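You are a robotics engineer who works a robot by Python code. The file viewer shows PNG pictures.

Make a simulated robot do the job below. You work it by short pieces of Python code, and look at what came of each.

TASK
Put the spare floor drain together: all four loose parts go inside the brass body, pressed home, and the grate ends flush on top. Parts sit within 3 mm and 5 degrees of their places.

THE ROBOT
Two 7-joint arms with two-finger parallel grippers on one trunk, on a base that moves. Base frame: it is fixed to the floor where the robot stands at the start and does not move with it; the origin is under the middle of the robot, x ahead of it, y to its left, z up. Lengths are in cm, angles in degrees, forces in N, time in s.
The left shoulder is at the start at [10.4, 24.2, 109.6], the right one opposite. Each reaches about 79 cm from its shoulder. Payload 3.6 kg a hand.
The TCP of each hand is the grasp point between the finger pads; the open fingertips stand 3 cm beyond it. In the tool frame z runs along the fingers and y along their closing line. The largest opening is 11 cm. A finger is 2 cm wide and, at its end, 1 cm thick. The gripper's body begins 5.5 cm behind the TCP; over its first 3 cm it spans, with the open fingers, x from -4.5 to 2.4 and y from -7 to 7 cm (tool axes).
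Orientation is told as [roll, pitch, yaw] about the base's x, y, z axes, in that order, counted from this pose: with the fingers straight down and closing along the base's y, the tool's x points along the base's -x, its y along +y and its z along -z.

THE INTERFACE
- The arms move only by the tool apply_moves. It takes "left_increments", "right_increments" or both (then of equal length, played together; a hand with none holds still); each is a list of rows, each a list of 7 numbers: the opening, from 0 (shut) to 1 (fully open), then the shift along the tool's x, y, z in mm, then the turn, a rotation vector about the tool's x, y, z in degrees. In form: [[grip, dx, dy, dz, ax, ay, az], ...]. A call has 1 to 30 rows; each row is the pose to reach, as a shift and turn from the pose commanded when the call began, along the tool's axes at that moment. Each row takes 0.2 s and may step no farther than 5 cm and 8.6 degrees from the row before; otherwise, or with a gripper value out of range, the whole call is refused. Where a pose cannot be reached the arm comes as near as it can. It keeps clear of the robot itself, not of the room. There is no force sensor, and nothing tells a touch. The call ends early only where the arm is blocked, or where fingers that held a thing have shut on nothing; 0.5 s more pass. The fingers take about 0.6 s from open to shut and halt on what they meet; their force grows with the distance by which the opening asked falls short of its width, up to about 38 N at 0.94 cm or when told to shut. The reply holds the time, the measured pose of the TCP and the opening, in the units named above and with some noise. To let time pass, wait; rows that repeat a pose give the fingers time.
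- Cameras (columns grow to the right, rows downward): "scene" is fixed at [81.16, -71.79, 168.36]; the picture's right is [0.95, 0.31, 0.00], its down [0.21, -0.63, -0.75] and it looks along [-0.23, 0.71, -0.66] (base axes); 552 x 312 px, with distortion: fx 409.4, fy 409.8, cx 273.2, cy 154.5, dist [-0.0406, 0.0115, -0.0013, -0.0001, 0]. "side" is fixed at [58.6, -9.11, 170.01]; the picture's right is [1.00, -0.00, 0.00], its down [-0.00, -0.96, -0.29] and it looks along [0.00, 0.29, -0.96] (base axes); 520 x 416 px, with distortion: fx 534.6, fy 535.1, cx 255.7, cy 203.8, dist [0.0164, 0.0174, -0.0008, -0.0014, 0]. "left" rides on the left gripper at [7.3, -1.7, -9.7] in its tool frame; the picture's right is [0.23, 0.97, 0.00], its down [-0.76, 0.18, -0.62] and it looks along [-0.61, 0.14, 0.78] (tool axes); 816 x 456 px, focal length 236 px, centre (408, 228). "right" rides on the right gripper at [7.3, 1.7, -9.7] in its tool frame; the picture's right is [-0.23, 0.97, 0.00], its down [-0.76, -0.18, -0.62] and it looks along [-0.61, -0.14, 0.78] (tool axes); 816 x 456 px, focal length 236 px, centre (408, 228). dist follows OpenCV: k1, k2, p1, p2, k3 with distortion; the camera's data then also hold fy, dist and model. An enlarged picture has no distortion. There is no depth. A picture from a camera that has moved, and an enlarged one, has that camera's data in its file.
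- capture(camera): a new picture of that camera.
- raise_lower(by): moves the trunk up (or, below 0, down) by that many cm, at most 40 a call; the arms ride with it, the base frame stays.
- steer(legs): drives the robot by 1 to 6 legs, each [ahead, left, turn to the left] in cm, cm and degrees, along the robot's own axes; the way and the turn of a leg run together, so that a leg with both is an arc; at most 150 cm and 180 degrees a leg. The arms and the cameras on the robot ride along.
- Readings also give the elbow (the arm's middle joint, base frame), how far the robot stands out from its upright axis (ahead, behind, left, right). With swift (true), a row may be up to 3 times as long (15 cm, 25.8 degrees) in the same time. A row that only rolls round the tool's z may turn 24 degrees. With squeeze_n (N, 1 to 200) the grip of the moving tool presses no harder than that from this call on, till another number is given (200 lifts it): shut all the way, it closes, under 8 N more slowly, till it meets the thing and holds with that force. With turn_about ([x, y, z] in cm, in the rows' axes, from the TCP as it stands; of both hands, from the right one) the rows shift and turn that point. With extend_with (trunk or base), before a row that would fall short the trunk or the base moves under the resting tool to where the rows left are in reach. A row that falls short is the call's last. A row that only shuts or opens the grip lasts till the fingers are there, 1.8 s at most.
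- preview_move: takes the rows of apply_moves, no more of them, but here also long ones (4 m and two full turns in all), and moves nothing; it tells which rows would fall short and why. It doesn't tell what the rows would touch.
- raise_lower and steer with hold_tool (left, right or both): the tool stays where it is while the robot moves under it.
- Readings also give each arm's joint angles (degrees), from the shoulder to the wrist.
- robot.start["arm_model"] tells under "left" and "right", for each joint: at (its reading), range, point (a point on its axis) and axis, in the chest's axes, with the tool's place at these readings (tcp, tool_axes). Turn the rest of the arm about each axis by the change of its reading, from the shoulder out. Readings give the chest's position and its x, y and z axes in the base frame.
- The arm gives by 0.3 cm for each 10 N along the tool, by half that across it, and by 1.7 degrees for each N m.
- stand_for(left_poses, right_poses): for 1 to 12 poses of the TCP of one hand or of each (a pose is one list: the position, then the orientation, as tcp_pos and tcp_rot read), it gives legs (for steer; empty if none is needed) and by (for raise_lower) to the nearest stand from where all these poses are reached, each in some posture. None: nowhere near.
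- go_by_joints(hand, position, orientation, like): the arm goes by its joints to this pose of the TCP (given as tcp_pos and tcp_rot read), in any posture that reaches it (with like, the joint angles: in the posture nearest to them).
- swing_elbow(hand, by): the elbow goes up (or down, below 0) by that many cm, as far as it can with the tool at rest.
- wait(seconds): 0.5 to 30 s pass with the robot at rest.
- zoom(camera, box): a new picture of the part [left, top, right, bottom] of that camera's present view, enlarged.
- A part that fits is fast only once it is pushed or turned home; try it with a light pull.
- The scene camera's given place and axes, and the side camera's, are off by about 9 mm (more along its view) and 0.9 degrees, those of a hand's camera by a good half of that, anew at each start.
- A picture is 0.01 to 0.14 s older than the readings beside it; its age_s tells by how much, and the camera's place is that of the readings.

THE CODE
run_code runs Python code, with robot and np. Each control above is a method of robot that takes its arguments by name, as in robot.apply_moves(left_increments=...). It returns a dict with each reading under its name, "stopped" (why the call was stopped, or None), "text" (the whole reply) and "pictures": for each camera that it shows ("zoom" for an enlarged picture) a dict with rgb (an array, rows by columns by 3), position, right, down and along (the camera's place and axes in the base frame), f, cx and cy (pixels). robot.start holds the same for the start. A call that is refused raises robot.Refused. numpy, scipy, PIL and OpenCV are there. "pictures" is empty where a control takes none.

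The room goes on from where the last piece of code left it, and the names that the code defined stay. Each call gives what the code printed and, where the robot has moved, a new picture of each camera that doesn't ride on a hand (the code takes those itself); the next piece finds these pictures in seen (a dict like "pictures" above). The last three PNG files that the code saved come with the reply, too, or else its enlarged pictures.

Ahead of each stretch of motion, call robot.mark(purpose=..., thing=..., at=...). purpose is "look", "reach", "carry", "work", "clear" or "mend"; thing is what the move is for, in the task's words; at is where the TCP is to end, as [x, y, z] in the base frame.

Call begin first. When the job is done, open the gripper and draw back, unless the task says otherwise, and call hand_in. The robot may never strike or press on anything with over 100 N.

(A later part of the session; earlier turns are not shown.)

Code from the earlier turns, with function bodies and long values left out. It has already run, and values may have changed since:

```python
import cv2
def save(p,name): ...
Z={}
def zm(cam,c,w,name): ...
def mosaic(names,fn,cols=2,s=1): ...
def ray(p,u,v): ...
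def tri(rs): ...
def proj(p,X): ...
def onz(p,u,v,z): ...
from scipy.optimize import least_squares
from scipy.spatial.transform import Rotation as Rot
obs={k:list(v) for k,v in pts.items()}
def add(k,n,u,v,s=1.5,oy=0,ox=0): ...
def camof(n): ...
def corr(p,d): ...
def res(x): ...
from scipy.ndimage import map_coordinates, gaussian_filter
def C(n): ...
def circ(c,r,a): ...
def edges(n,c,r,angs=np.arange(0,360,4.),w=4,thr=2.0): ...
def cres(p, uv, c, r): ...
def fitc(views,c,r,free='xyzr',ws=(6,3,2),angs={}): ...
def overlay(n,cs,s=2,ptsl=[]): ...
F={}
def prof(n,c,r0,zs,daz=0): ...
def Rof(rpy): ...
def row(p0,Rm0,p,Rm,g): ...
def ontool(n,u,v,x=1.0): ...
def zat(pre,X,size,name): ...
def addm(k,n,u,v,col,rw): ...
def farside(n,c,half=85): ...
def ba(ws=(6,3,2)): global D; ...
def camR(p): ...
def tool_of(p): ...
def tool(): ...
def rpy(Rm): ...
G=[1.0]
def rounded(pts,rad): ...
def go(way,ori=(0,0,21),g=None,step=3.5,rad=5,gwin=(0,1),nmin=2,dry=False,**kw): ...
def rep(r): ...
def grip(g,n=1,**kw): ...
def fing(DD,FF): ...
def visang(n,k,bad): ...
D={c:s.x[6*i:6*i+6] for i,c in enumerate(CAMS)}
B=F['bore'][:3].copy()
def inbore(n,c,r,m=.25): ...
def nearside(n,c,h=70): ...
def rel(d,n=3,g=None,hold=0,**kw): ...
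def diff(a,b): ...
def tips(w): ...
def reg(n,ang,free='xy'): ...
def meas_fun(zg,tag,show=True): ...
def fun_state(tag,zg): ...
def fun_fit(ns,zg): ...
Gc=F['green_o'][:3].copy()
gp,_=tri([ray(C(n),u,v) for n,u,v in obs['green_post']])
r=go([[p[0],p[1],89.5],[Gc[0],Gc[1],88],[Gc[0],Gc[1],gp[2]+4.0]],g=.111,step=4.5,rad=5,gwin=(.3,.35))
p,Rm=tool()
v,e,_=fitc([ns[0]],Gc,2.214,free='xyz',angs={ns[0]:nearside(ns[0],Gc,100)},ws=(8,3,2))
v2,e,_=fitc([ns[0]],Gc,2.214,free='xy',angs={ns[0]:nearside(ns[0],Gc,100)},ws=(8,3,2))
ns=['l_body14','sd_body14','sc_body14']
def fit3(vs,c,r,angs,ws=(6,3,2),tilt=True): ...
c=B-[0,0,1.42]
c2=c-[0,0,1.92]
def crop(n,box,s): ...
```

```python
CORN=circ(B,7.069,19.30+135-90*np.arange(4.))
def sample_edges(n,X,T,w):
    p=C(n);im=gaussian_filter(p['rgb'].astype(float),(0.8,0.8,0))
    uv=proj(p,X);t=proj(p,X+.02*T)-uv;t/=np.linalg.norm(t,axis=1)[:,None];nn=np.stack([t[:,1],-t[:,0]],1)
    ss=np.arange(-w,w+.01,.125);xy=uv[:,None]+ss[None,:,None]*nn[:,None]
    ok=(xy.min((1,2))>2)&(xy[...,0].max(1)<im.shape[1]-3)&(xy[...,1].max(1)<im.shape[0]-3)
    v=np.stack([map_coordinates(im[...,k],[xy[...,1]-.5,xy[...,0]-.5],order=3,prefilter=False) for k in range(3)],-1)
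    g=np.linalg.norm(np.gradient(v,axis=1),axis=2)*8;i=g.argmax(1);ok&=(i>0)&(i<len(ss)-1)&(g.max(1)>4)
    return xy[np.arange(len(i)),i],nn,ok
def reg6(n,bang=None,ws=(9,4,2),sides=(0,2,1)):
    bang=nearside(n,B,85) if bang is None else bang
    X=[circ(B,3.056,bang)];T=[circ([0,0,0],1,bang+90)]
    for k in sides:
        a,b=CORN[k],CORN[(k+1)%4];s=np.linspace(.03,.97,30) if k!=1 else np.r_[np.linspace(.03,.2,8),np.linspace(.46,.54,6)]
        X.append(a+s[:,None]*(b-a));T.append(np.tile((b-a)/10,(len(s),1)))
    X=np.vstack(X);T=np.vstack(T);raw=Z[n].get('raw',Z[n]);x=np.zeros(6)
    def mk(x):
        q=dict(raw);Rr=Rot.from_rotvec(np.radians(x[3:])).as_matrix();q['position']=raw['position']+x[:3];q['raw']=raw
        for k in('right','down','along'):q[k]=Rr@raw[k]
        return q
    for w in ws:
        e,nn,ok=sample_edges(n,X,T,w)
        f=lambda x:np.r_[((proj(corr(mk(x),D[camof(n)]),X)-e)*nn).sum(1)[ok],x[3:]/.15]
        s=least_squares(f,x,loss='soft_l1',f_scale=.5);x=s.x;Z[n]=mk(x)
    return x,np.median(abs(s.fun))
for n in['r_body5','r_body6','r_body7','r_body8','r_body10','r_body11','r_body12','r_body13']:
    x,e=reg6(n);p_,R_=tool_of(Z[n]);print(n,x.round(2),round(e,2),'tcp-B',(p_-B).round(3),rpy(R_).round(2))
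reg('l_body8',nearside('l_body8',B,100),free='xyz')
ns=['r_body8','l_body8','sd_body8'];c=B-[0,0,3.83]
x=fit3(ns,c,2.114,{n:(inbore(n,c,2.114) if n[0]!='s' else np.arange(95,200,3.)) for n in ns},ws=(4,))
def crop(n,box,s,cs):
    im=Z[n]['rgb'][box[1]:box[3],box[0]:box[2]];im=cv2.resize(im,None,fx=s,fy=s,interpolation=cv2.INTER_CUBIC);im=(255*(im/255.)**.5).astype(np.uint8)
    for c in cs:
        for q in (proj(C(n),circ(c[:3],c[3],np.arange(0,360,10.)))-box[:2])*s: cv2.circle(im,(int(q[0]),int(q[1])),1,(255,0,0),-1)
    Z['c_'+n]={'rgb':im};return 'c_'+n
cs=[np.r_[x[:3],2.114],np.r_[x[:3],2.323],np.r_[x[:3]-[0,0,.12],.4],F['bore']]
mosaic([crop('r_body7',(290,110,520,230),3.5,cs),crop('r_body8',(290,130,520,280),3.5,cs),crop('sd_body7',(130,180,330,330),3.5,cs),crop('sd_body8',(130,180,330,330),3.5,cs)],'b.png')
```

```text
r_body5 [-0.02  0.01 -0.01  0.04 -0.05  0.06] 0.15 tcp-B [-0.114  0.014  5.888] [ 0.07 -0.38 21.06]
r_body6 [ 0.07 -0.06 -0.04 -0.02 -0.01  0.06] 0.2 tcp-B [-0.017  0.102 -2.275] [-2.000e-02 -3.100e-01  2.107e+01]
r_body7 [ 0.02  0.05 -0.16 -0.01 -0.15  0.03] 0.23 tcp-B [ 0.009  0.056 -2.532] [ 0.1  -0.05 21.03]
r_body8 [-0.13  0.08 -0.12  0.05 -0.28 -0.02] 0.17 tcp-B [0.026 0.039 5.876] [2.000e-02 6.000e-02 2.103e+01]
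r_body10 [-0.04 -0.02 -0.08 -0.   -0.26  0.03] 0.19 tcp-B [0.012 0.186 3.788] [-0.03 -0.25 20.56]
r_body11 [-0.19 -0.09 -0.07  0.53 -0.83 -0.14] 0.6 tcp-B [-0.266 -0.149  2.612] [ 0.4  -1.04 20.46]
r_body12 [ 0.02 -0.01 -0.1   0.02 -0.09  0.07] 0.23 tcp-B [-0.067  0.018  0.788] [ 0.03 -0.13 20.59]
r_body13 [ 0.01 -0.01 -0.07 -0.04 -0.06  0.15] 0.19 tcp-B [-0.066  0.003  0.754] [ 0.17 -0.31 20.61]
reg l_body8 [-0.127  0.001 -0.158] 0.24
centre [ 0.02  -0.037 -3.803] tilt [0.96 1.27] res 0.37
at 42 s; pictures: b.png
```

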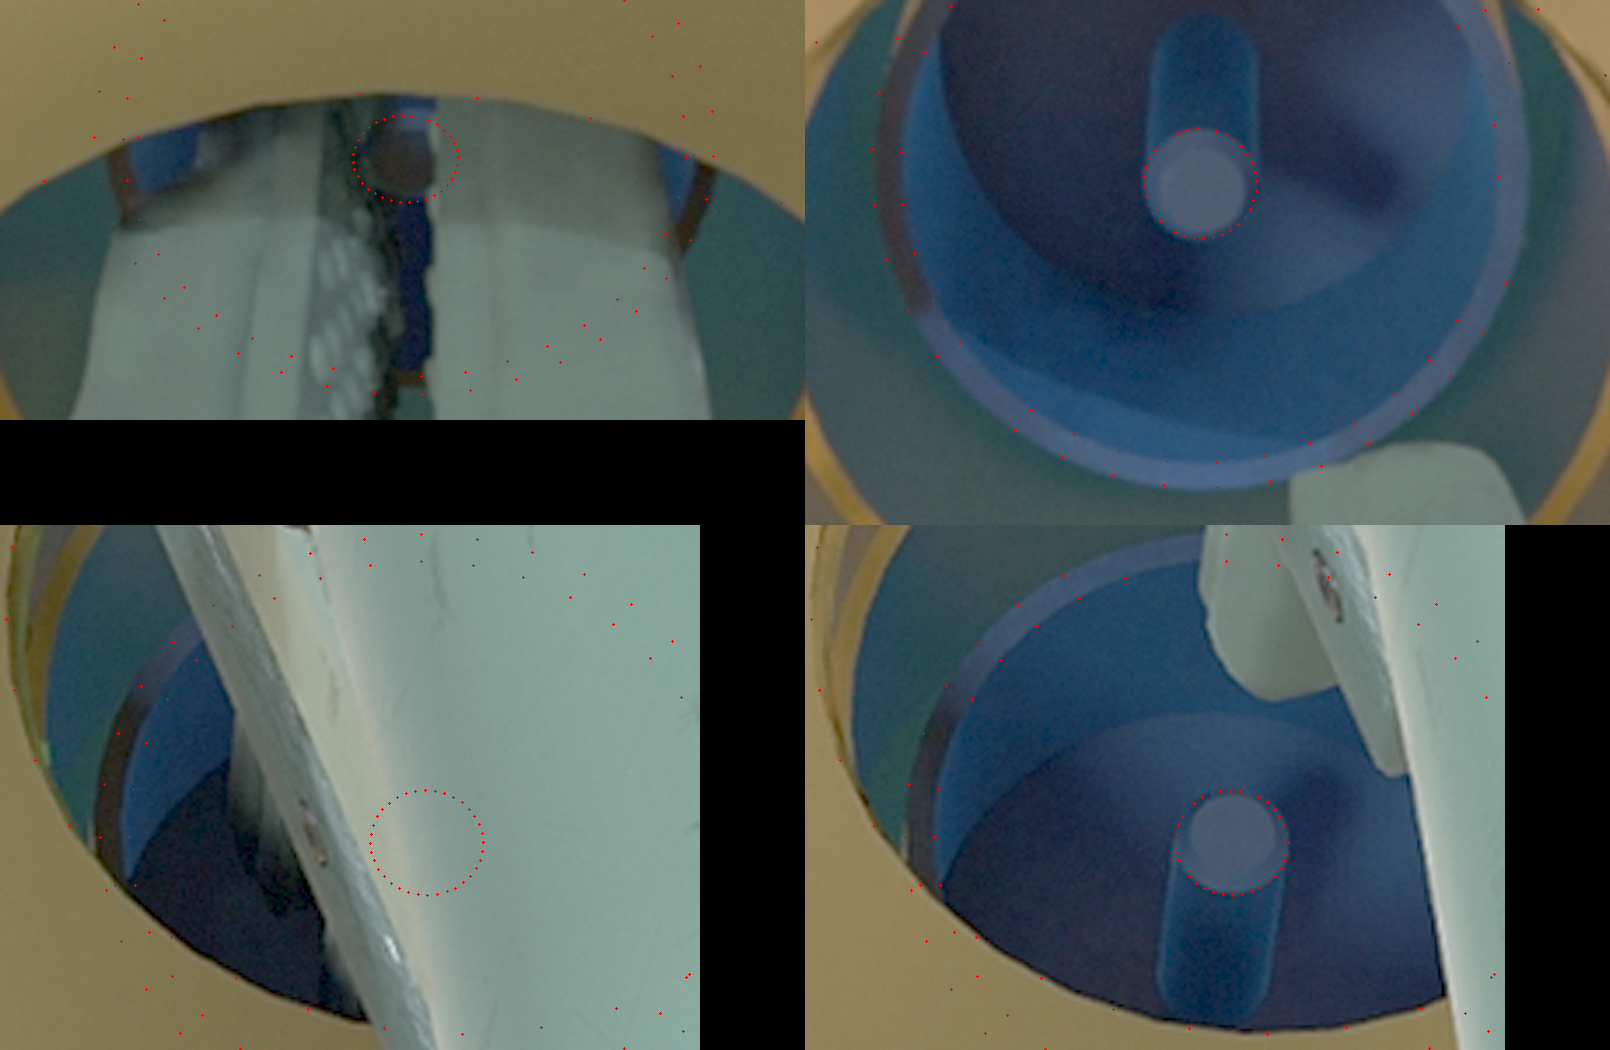

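```python
robot.mark(purpose='mend',thing='white funnel, 1 mm up after the pull',at=list(B+[0,0,.85]))
p,_=tool()
r=go([[p[0],p[1],89],[B[0]-.05,B[1],89.5],B+[-.05,0,2.6]],ori=(0,0,20.7),g=.175,step=4.5,rad=4,gwin=(.3,.35))
def here(tag):
    n=zat('r',B+[0,0,-.3],11,tag);x,e=reg6(n);p_,R_=tool_of(Z[n]);print(n,x.round(2),round(e,2),'tcp-B',(p_-B).round(3),rpy(R_).round(2));return n,p_-B,R_
n,d,R_=here('body15')
mosaic([overlay(n,[F['bore'],np.r_[B-[0,0,1.37],2.443]],s=1.2,ptsl=CORN)],'a.png',cols=1)
```

```text
t 45.1 stopped None tcp [64.48 28.63 85.59] [-4.300e-01 -2.000e-02  2.044e+01] read [64.43, 28.85, 85.58] w 1.97 q [107.4, 9.1, -104.0, 87.8, -113.1, 92.1, -129.2] chest [25.49, 13.42, 110.08]
r_body15 [-0.11  0.1   0.03  0.   -0.13  0.13] 0.17 tcp-B [0.006 0.041 2.495] [-0.47 -0.14 20.57]
at 45 s; pictures: scene, side, a.png
```

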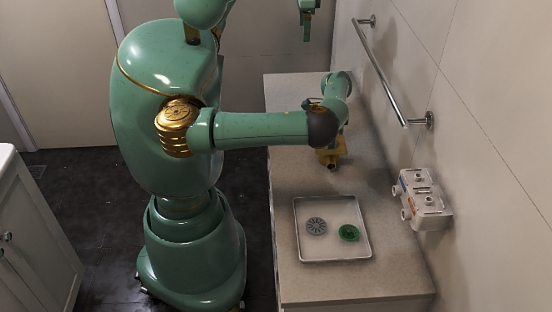

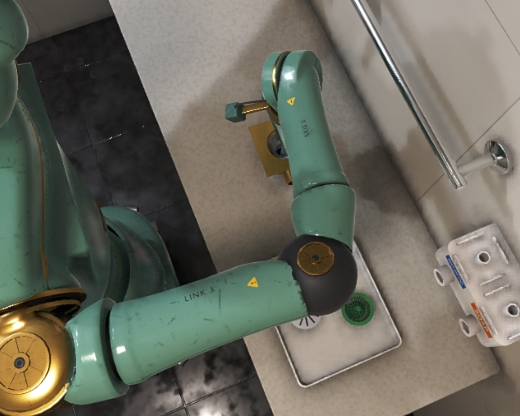

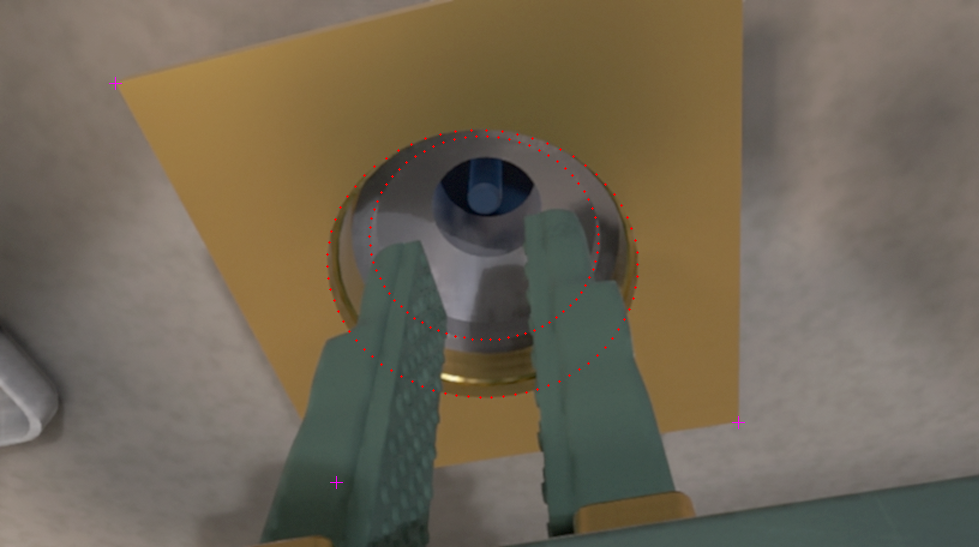

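```python
p,_=tool()
r=go([p+[-.07,-.03,-1.66]],ori=(0.15,0,20.5),step=.9)
n0,d0,_=here('m0')
r=grip(.275,squeeze_n=25)
n1,d1,_=here('m1');zat('sc',B-[0,0,3],14,'a');zm('right',(403,185),230,'r_a')
r=rel([0,0,.2],n=2,hold=2)
n2,d2,_=here('m2');zat('sc',B-[0,0,3],14,'b');zm('right',(403,185),230,'r_b')
def tube(n,z=-3.35):
    v,e,_=fitc([n],B+[0,0,z],1.29,free='yz',angs={n:farside(n,B,110)},ws=(5,3,2));return round(v[2]-B[2]+1.92,3)
print([tube(n) for n in('r_body12','r_body13','r_body15',n0,n1,n2)])
mosaic([diff('sc_a','sc_b'),diff('r_a','r_b')],'b.png',s=1.1)
```

```text
t 46.1 stopped None tcp [64.33 28.68 84.04] [ 0.08  0.06 20.58] read [64.34, 28.72, 83.94] w 1.97 q [105.5, 9.1, -104.6, 87.5, -114.0, 90.2, -128.4] chest [25.49, 13.4, 110.08]
r_m0 [-0.01  0.05 -0.02  0.03 -0.13  0.06] 0.17 tcp-B [-0.05   0.043  0.909] [ 0.06 -0.07 20.63]
t 51.3 stopped None tcp [64.4  28.69 84.08] [ 0.47  0.08 20.52] read [64.43, 28.85, 83.9] w 2.58 q [105.4, 9.4, -104.4, 87.7, -113.9, 89.9, -128.4] chest [25.49, 13.4, 110.08]
r_m1 [-0.04  0.03 -0.01  0.12 -0.1   0.09] 0.15 tcp-B [-0.008  0.045  0.945] [ 0.55 -0.06 20.61]
t 52.2 stopped None tcp [64.38 28.68 84.29] [ 0.52  0.05 20.62] read [64.32, 28.69, 84.21] w 2.58 q [105.6, 9.6, -104.3, 88.0, -113.9, 90.0, -128.3] chest [25.49, 13.4, 110.08]
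r_m2 [-0.06  0.   -0.07  0.06 -0.1  -0.01] 0.17 tcp-B [-0.043 -0.015  1.099] [ 0.54 -0.06 20.61]
[np.float64(-1.446), np.float64(-1.465), np.float64(-1.364), np.float64(-1.356), np.float64(-1.329), np.float64(-1.224)]
at 52 s; pictures: scene, side, b.png
```

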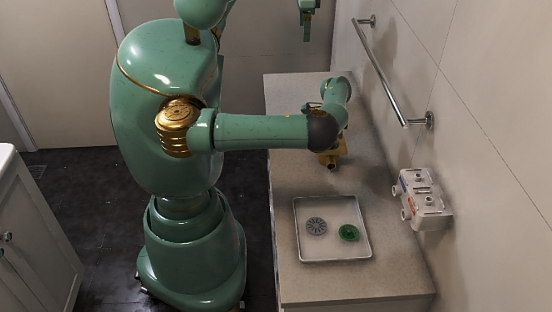

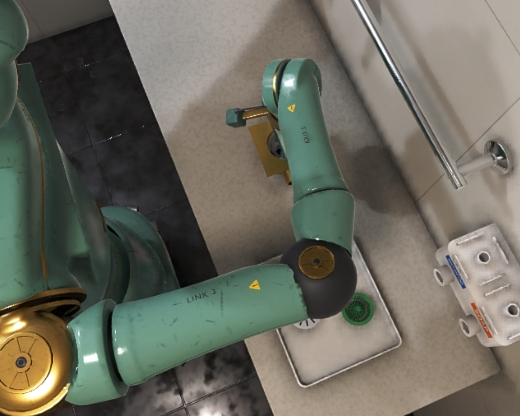

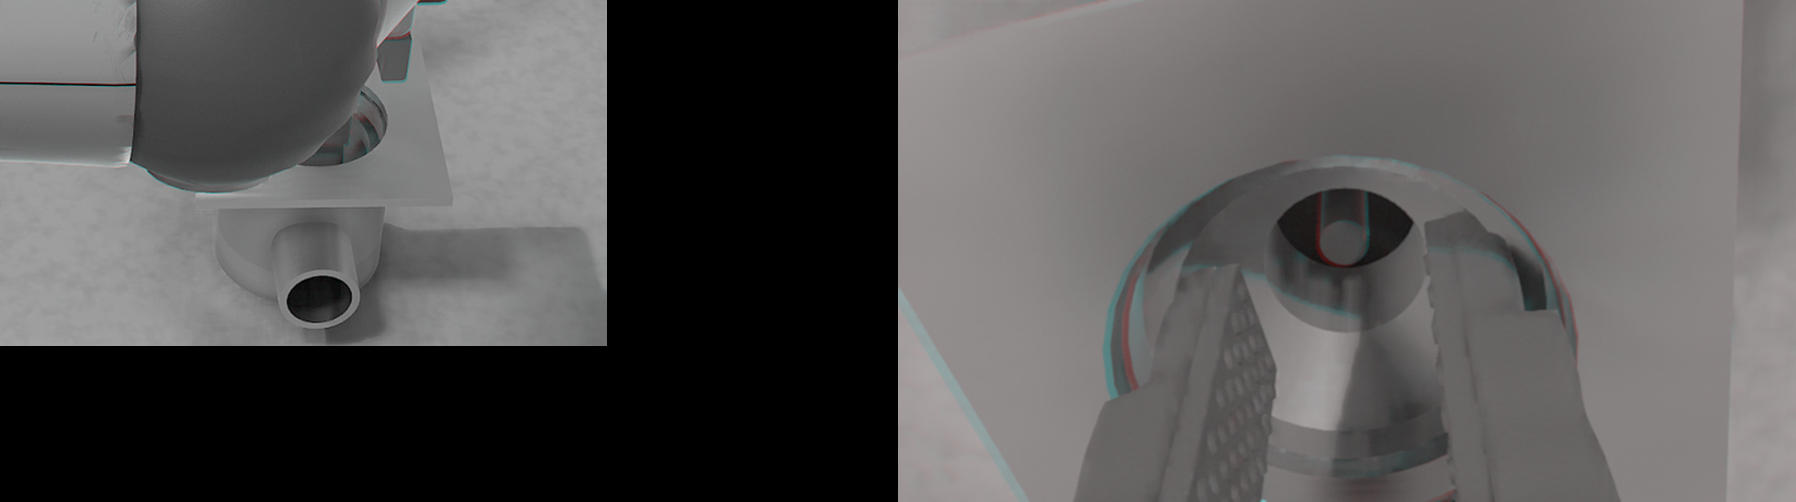

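```python
robot.mark(purpose='work',thing='press the white funnel home and try it with a light pull',at=list(B+[0,0,.86]))
def snap(tag):
    zm('right',(403,200),400,'r_'+tag);zm('scene',(330,150),70,'sc_'+tag);return tag
def look(tags):
    for t in tags:
        x,e=reg6('r_'+t);p_,R_=tool_of(Z['r_'+t]);print(t,round(e,2),'tcp-B',(p_-B).round(3),rpy(R_).round(2),'funnel',tube('r_'+t))
snap('e0')
r=rel([0,0,-1.1],n=4,hold=2);snap('e1')
r=rel([0,0,1.0],n=4,hold=3);snap('e2')
mosaic([diff('sc_e1','sc_e2'),diff('r_e1','r_e2')],'b.png',s=1.1)
look(['e0','e1','e2'])
```

```text
t 53.5 stopped None tcp [64.29 28.58 84.02] [ 0.56 -0.28 20.5 ] read [64.41, 28.73, 83.81] w 2.58 q [105.3, 9.4, -104.6, 87.7, -114.2, 89.7, -128.1] chest [25.22, 13.26, 110.11]
t 55.0 stopped None tcp [64.3  28.58 84.03] [ 0.58 -0.19 20.52] read [64.41, 28.73, 83.82] w 2.58 q [105.5, 9.5, -104.6, 88.1, -114.1, 89.7, -127.9] chest [25.41, 13.35, 110.11]
e0 0.15 tcp-B [-0.042 -0.015  1.101] [ 0.55 -0.08 20.61] funnel -1.223
e1 0.14 tcp-B [-0.056 -0.016  0.832] [ 0.52 -0.41 20.62] funnel -1.466
e2 0.15 tcp-B [-0.05  -0.019  0.843] [ 0.54 -0.32 20.64] funnel -1.463
at 55 s; pictures: scene, side, b.png
```

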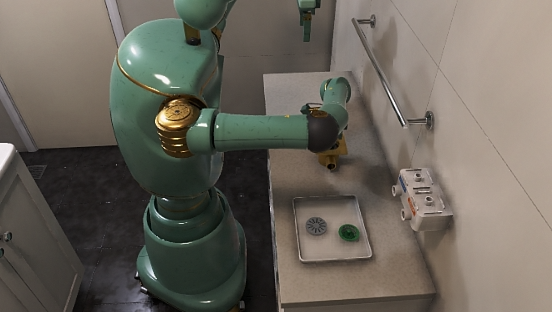

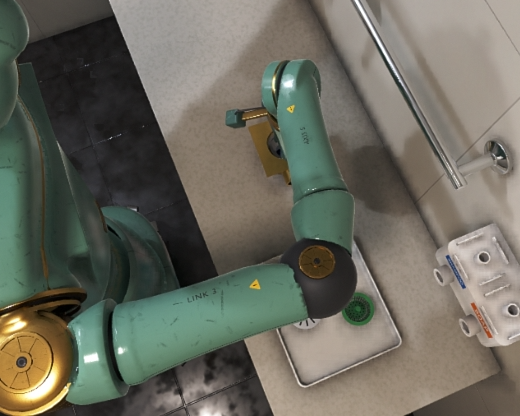

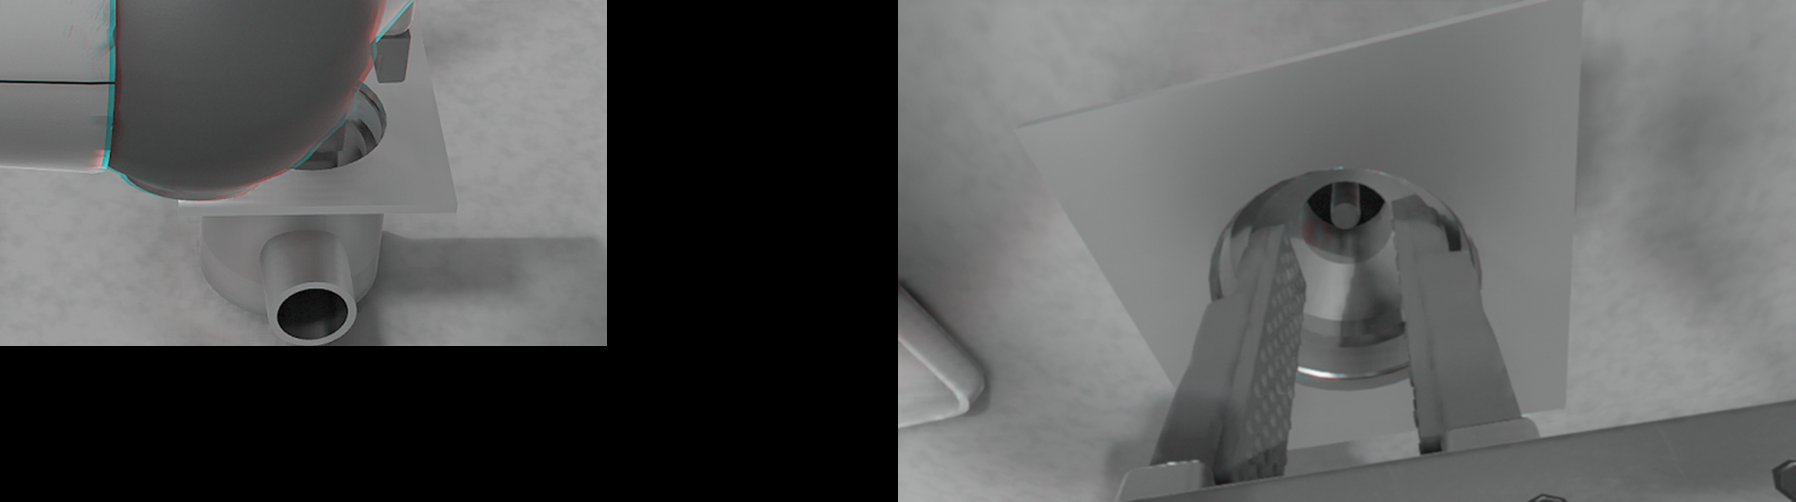

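```python
robot.mark(purpose='clear',thing='white funnel',at=list(B+[0,0,6]))
r=robot.apply_moves(right_increments=[[.275,0,0,1.0,0,0,0],[.275,0,0,1.8,0,0,0],[.275,0,0,1.8,0,0,0],[.17,0,0,1.8,0,0,0]]);G[0]=.17;rep(r);snap('e3')
mosaic([diff('sc_e2','sc_e3'),diff('r_e2','r_e3')],'b.png',s=1.1)
look(['e3'])
```

```text
t 56.1 stopped None tcp [64.23 28.6  84.02] [ 0.54 -0.24 20.51] read [64.27, 28.8, 83.88] w 1.67 q [105.4, 9.5, -104.6, 88.2, -114.2, 89.6, -127.7] chest [25.39, 13.34, 110.12]
e3 0.14 tcp-B [-0.128 -0.004  0.831] [ 0.52 -0.35 20.63] funnel -1.472
at 56 s; pictures: scene, side, b.png
```

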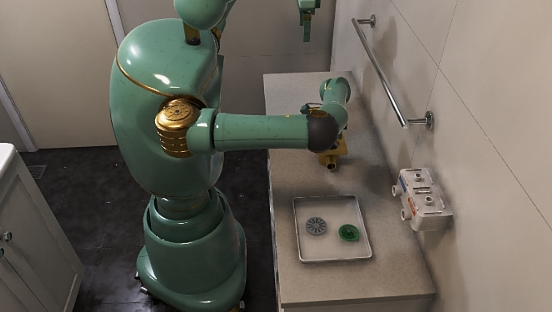

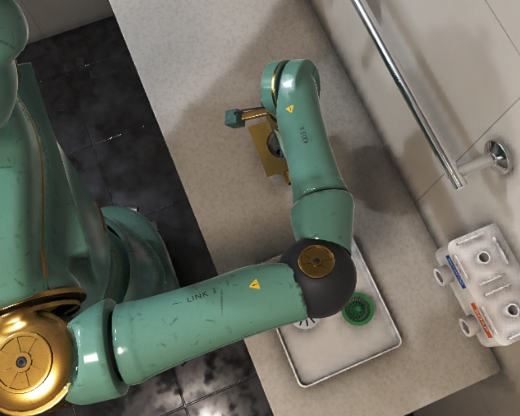

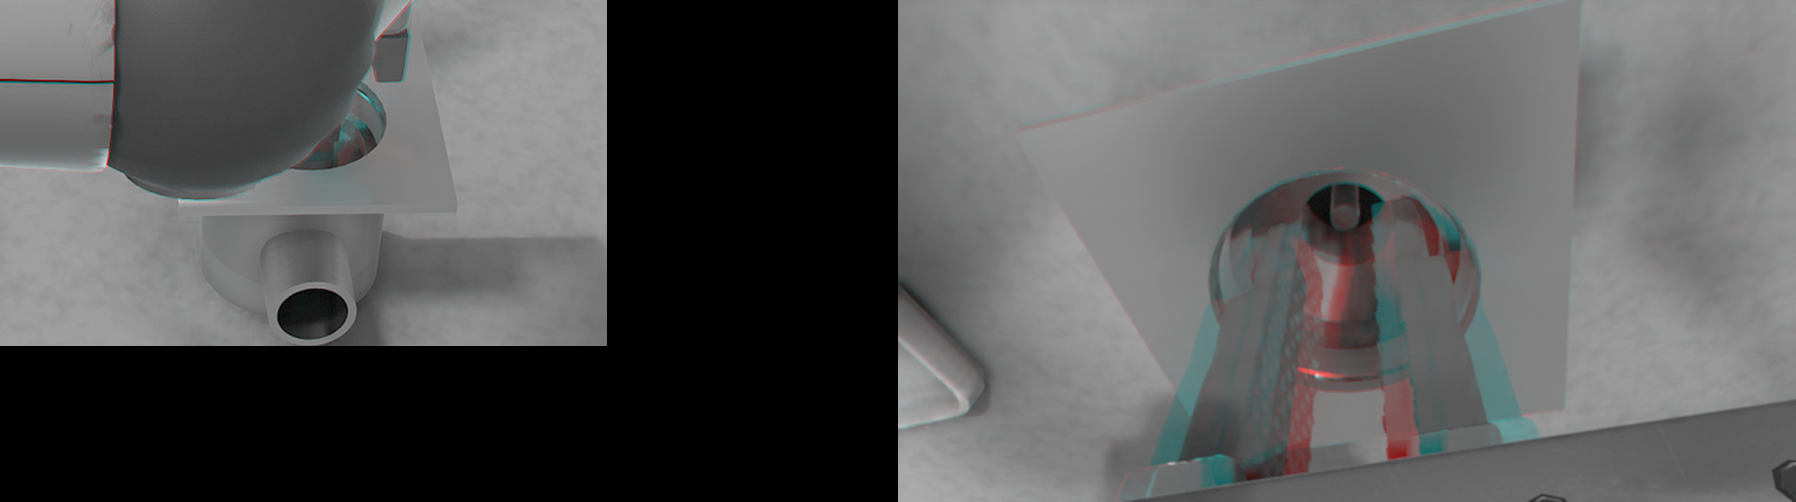

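```python
robot.mark(purpose='reach',thing='green strainer basket, by its post',at=[Gc[0],Gc[1],gp[2]+1.9])
p,_=tool()
xy=Gc[:2]+[-.2,.03]
r=go([[p[0],p[1],89.5],[*xy,88],[*xy,gp[2]+4.0]],g=.115,step=4.5,rad=5,gwin=(.3,.35))
ng=[zat('r',Gc,9,'green16'),zat('sc',Gc,9,'green16')]
ns=[zat('l',B,10,'body16'),zat('sd',B,8,'body16'),zat('sc',B,7,'body16')]
p,Rm=tool()
v2,e,_=fitc([ng[0]],Gc,2.214,free='xyz',angs={ng[0]:nearside(ng[0],Gc,100)},ws=(8,3,2));print(v2,e,Rm.T@(v2[:3]-p))
for n in ns: reg(n,np.arange(0,360,4.),free='xyz' if n[0]=='l' else 'xy')
c=B-[0,0,1.42]
x=fit3(ns,c,2.443,{n:inbore(n,c,2.443) for n in ns})
mosaic([overlay(n,[F['green_o'],F['green_i']],s=1,ptsl=tips(1.26)) for n in ng]+[overlay(n,[F['bore'],np.r_[B-[0,0,1.47],2.443]],s=1) for n in ns[1:]],'a.png')
```

```text
t 59.2 stopped None tcp [76.95  0.34 82.18] [-5.000e-02 -1.000e-02  2.143e+01] read [76.71, 0.21, 82.11] w 1.26 q [109.1, 54.5, -112.9, 100.8, -114.8, 84.6, -159.2] chest [25.41, 13.32, 110.07]
[76.92961336  0.14964896 77.57147891  2.214     ] 0.24599943444618466 [ 0.08845424 -0.16147798  4.61111584]
reg l_body16 [ 0.124 -0.123 -0.047] 0.38
reg sd_body16 [ 0.009 -0.023  0.   ] 0.25
reg sc_body16 [ 0.024 -0.013  0.   ] 0.49
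centre [-0.002 -0.015 -1.485] tilt [0.61 0.44] res 0.24
at 59 s; pictures: scene, side, a.png
```

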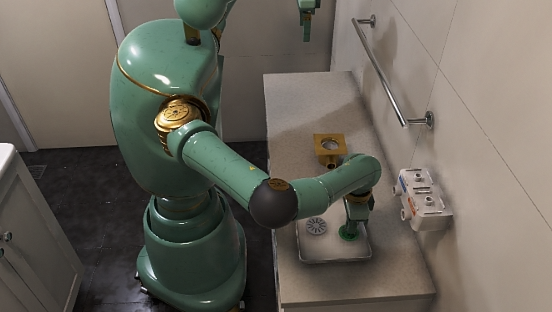

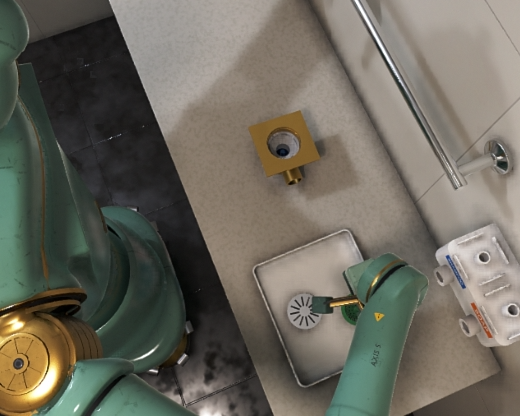

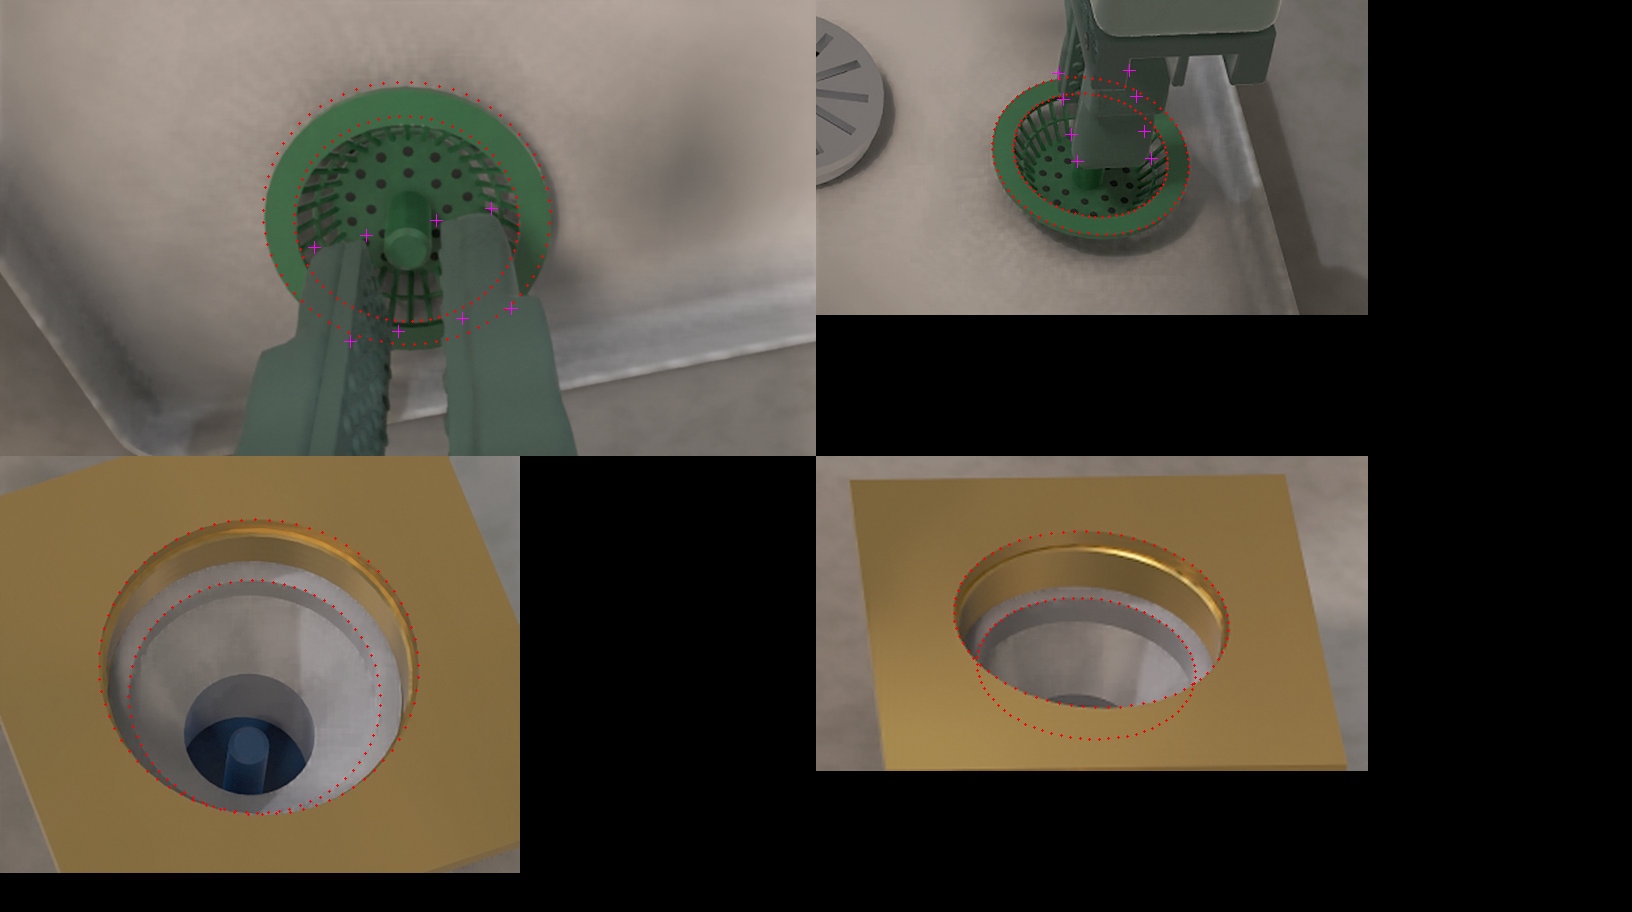

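```python
for n in ['l_body1','sd_bore','sc_bore']: reg(n,np.arange(0,360,4.),free='xyz' if n[0]=='l' else 'xy')
vs=['l_body1','sd_bore','sc_bore'];c=B-[0,0,1.8]
print('ledge');fit3(vs,c,2.744,{n:inbore(n,c,2.744,.15) for n in vs},ws=(2,))
for tag,z in(('14',-1.37),('16',-1.48)):
    vs=['l_body'+tag,'sd_body'+tag,'sc_body'+tag]
    for r_,dz in((2.443,0),(2.866,0),(2.443,-.7),(1.28,-1.92)):
        c=B+[0,0,z+dz];v,e,_=fitc(vs,c,r_,free='xyzr',angs={n:inbore(n,c,r_,.2) for n in vs},ws=(3,2,2));print(tag,r_,dz,(v[:3]-B).round(3),v[3].round(3),round(e,2))
vs=['l_body1','sd_bore','sc_bore']
for r_,z in((2.744,-1.8),(2.915,-1.8),(2.914,-.463)):
    c=B+[0,0,z];v,e,_=fitc(vs,c,r_,free='xyzr',angs={n:inbore(n,c,r_,.12) for n in vs},ws=(2,2));print('body',(v[:3]-B).round(3),v[3].round(3),round(e,2))
mosaic([diff('sd_body14','sd_body16'),diff('sc_body14','sc_body16')],'a.png',s=1.6)
```

```text
reg l_body1 [ 0.016  0.005 -0.003] 0.24
reg sd_bore [ 0.002 -0.003  0.   ] 0.28
reg sc_bore [ 0.009 -0.005  0.   ] 0.47
ledge
centre [-1.000e-03 -6.000e-03 -1.803e+00] tilt [0.24 0.35] res 0.18
14 2.443 0 [-0.018  0.036 -1.366] 2.443 0.27
14 2.866 0 [-0.02   0.035 -1.366] 2.86 0.26
14 2.443 -0.7 [-0.023  0.037 -2.072] 2.446 0.26
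14 1.28 -1.92 [-0.016  0.037 -3.271] 1.292 0.24
16 2.443 0 [-9.000e-03 -1.000e-03 -1.483e+00] 2.443 0.25
16 2.866 0 [-0.011  0.    -1.484] 2.859 0.26
16 2.443 -0.7 [-0.013  0.005 -2.178] 2.435 0.25
16 1.28 -1.92 [-6.000e-03  2.000e-03 -3.398e+00] 1.293 0.24
body [-6.0e-03 -1.0e-03 -1.8e+00] 2.743 0.24
body [-0.005  0.005 -1.799] 2.91 0.23
body [-0.004  0.001 -0.46 ] 2.913 0.24
at 59 s; pictures: a.png
```

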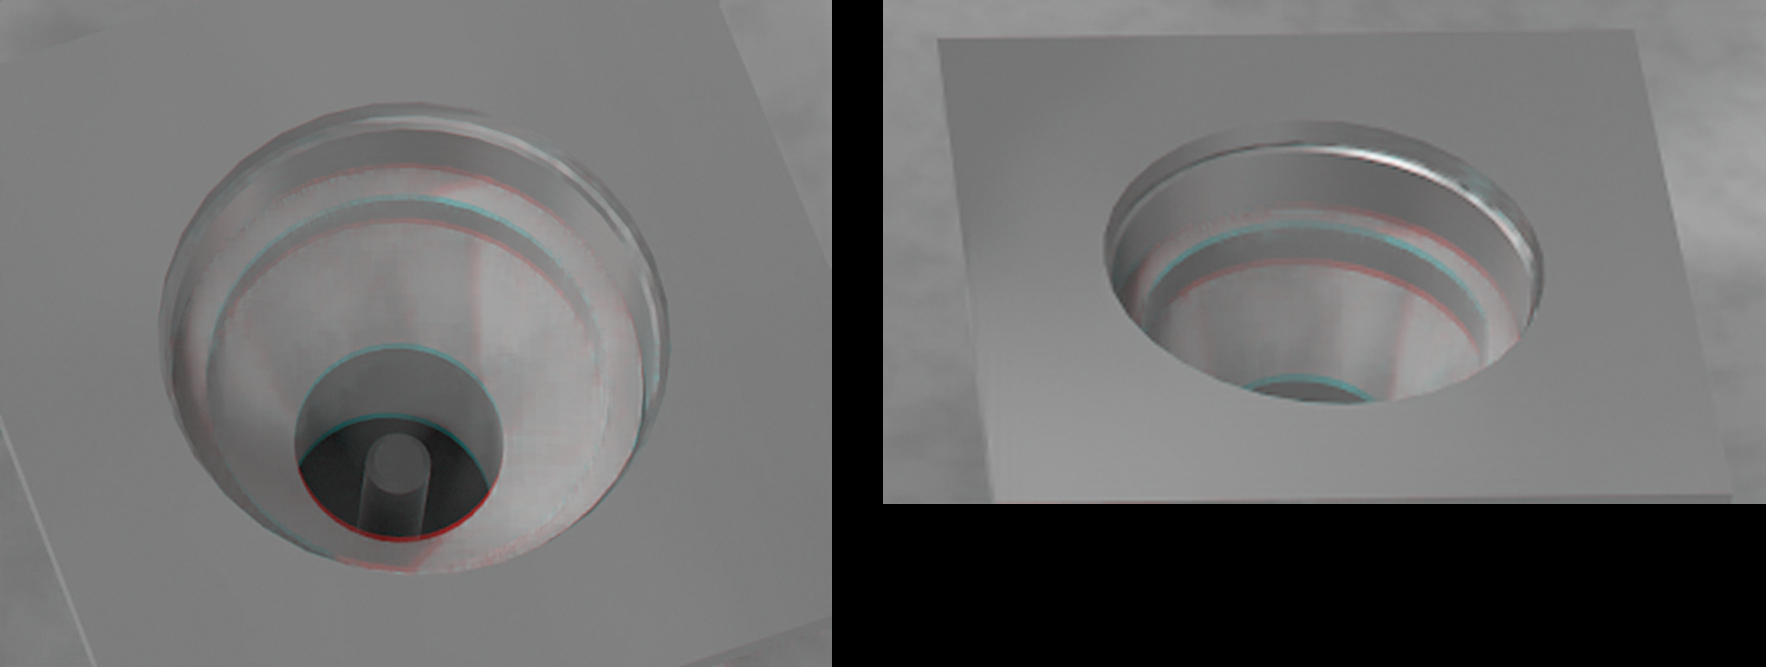

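```python
reg('sd_body8',np.arange(125,280,3.))
vs=['r_body8','l_body8','sd_body8']
for r_ in(2.114,2.323):
    c=B+[0,0,-3.8];ang={n:(inbore(n,c,r_) if n[0]!='s' else np.arange(95,200,3.)) for n in vs}
    v,e,_=fitc(vs,c,r_,free='xyz',angs=ang,ws=(3,2,2));print(r_,(v[:3]-B).round(3),round(e,2))
c=F['blue_o'][:3]-[0,0,.02];v,e,_=fitc(['sd_blue','r_blue2','r_blue1','sc_blue'],c,.31,free='xyzr',ws=(2,1.5));print('post on tray',(v[:3]-F['blue_o'][:3]).round(3),v[3])
rp=v[3]
for vs in(['r_body8','sd_body8','l_body8'],['sd_body16','l_body16','r_body15'],['sd_body14','l_body14','r_body15']):
    v,e,_=fitc(vs,B+[0,-.02,-3.82],rp,free='xyz',ws=(2,1.5));print((v[:3]-B).round(3),round(e,2))
cs=[np.r_[B+[0,0,-3.8],rp]]
mosaic([crop('r_body8',(370,150,440,210),8,cs),crop('sd_body8',(215,240,285,300),8,cs),crop('sd_body16',(215,260,285,320),8,cs),crop('r_body15',(370,130,440,190),8,cs)],'b.png')
```

```text
reg sd_body8 [-0.001 -0.008  0.   ] 0.23
2.114 [ 0.012 -0.029 -3.822] 0.48
2.323 [ 0.023 -0.019 -3.824] 0.38
post on tray [-0.001  0.001  0.019] 0.3057339995534788
[ 0.018 -0.03  -3.804] 0.25
[ 0.011 -0.041 -3.797] 0.33
[ 0.012 -0.038 -3.794] 0.23
at 59 s; pictures: b.png
```

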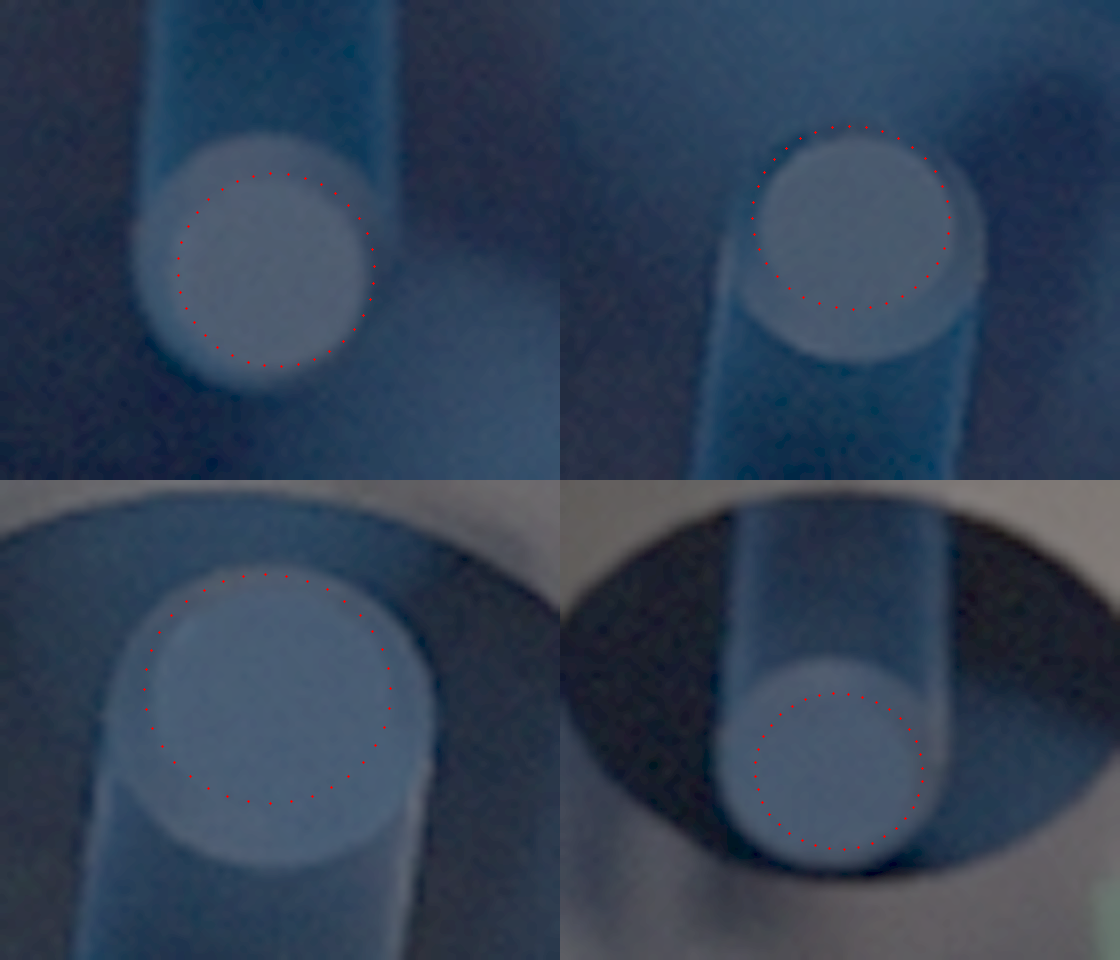

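```python
p,Rm=tool()
tg=p+Rm@np.array([.088,-.16,2.08])
r=go([tg],ori=(0,0,21.4),step=.9)
n=zat('r',Gc,8,'green17');p,Rm=tool()
v2,e,_=fitc([n],Gc,2.214,free='xyz',angs={n:nearside(n,Gc,70)},ws=(10,3,2));off=Rm.T@(v2[:3]-p);print(v2,e,off)
if r['stopped'] is None and abs(off[1])<.2 and abs(off[0])<.35: r=grip(0,squeeze_n=30)
ng=[n,zat('r',Gc,8,'green18'),zat('sc',Gc,8,'green18')]
mosaic([overlay(n,[F['green_o'],F['green_i']],s=1) for n in ng],'a.png')
```

```text
t 60.3 stopped None tcp [7.681e+01 7.000e-02 8.040e+01] [-0.05 -0.11 21.34] read [76.77, 0.12, 80.18] w 1.25 q [106.5, 54.3, -113.2, 100.0, -115.6, 82.0, -158.1] chest [25.37, 13.32, 110.08]
[7.68487714e+01 7.24878697e-02 7.78780467e+01 2.21400000e+00] 0.34926178071153263 [-0.03275491 -0.01136542  2.51768592]
t 61.1 stopped None tcp [ 7.667e+01 -4.000e-02  8.016e+01] [-0.15  0.09 21.42] read [76.82, 0.15, 80.14] w 0.77 q [106.5, 54.1, -113.2, 99.7, -115.4, 82.3, -158.4] chest [25.39, 13.33, 110.07]
at 61 s; pictures: scene, side, a.png
```

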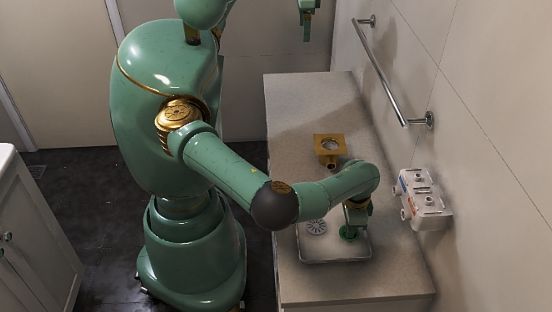

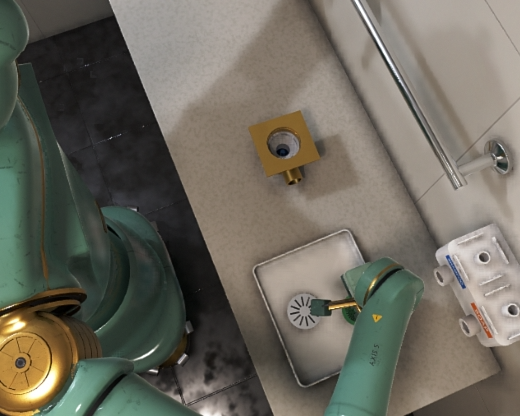

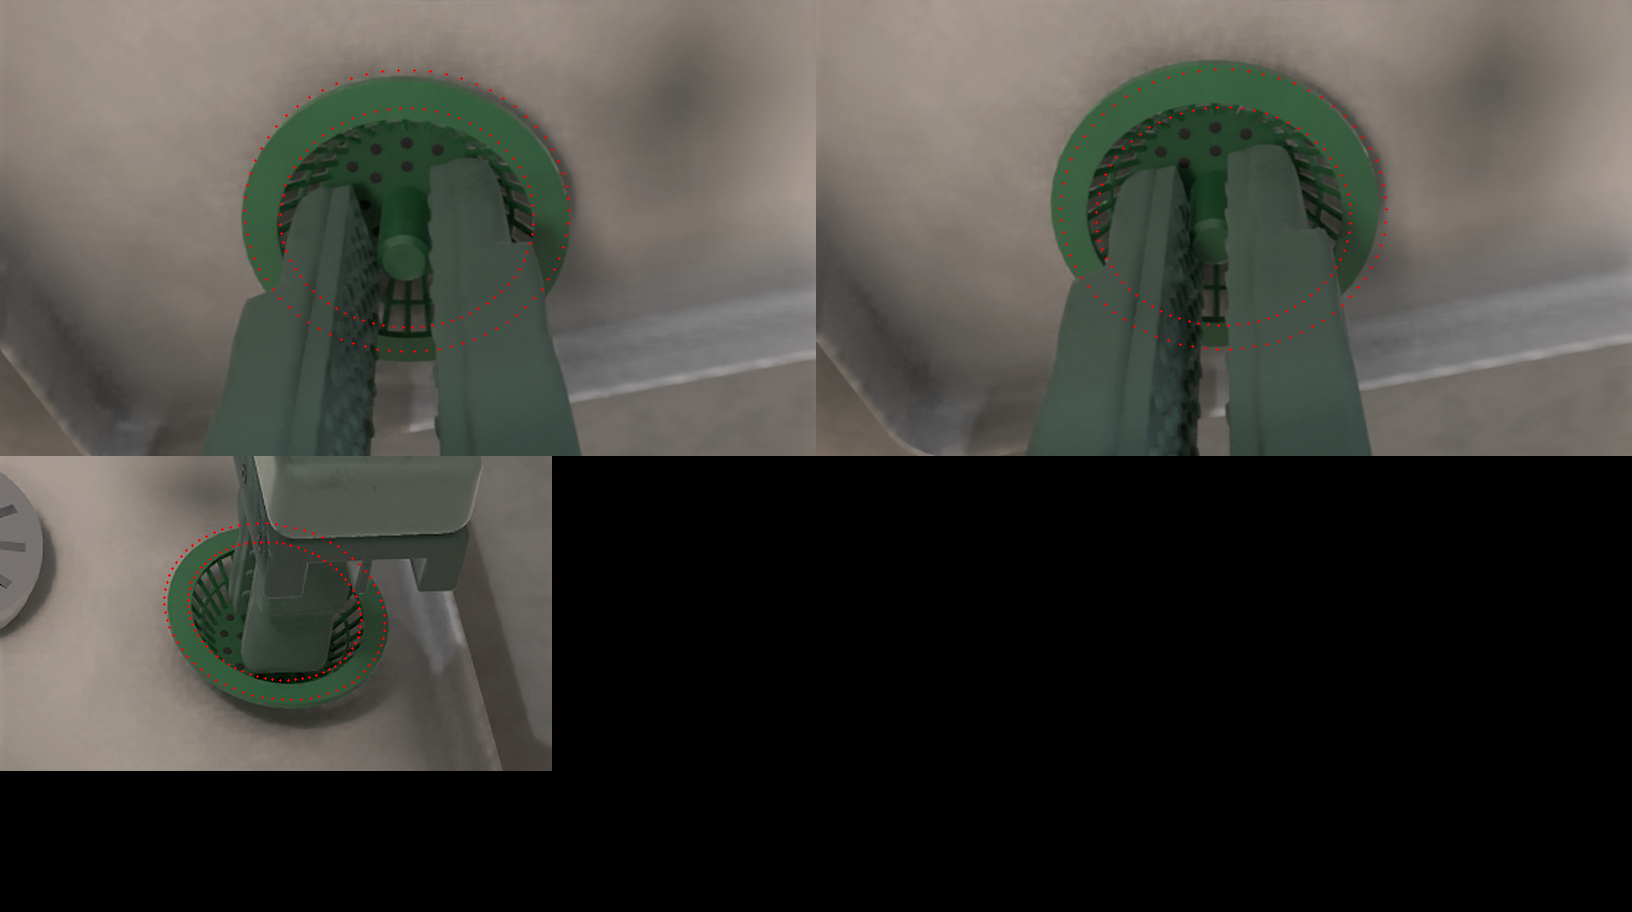

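```python
robot.mark(purpose='carry',thing='green strainer basket into the brass body',at=list(B+[0,0,1.25]))
p,_=tool()
r=go([[p[0],p[1],89],[B[0]-.05,B[1]-.05,90],B+[-.05,-.05,3.5]],ori=(0,0,21),step=4.5,rad=4)
n,d,R_=here('body19')
ns=[n,zat('l',B,11,'body19'),zat('sd',B,10,'body19'),zat('sc',B,10,'body19')]
nr,nl,nd,nc=ns
reg(nl,nearside(nl,B,85))
c=B+d+R_@np.array([-.03,0,2.52])
ang={nr:nearside(nr,c,60),nl:nearside(nl,c,100)[12:],nd:np.arange(135,255,3.),nc:np.arange(-50,30,3.)}
v,e,_=fitc(ns,c,2.214,free='xyz',angs=ang,ws=(6,3,2));print((c-B).round(3),(v[:3]-B).round(3),round(e,2))
mosaic([overlay(n,[F['bore'],v],s=1.1) for n in ns],'a.png')
```

```text
t 64.3 stopped None tcp [64.54 28.83 86.65] [ 0.24  0.36 20.73] read [64.51, 28.85, 86.54] w 0.77 q [108.0, 9.4, -102.9, 87.6, -112.6, 93.1, -130.6] chest [25.39, 13.34, 110.07]
r_body19 [-0.07 -0.02 -0.02 -0.02 -0.27  0.15] 0.23 tcp-B [0.127 0.122 3.529] [ 0.13  0.12 20.88]
reg l_body19 [ 0.085 -0.103  0.   ] 0.27
[0.148 0.136 1.009] [0.163 0.111 1.046] 0.27
at 64 s; pictures: scene, side, a.png
```

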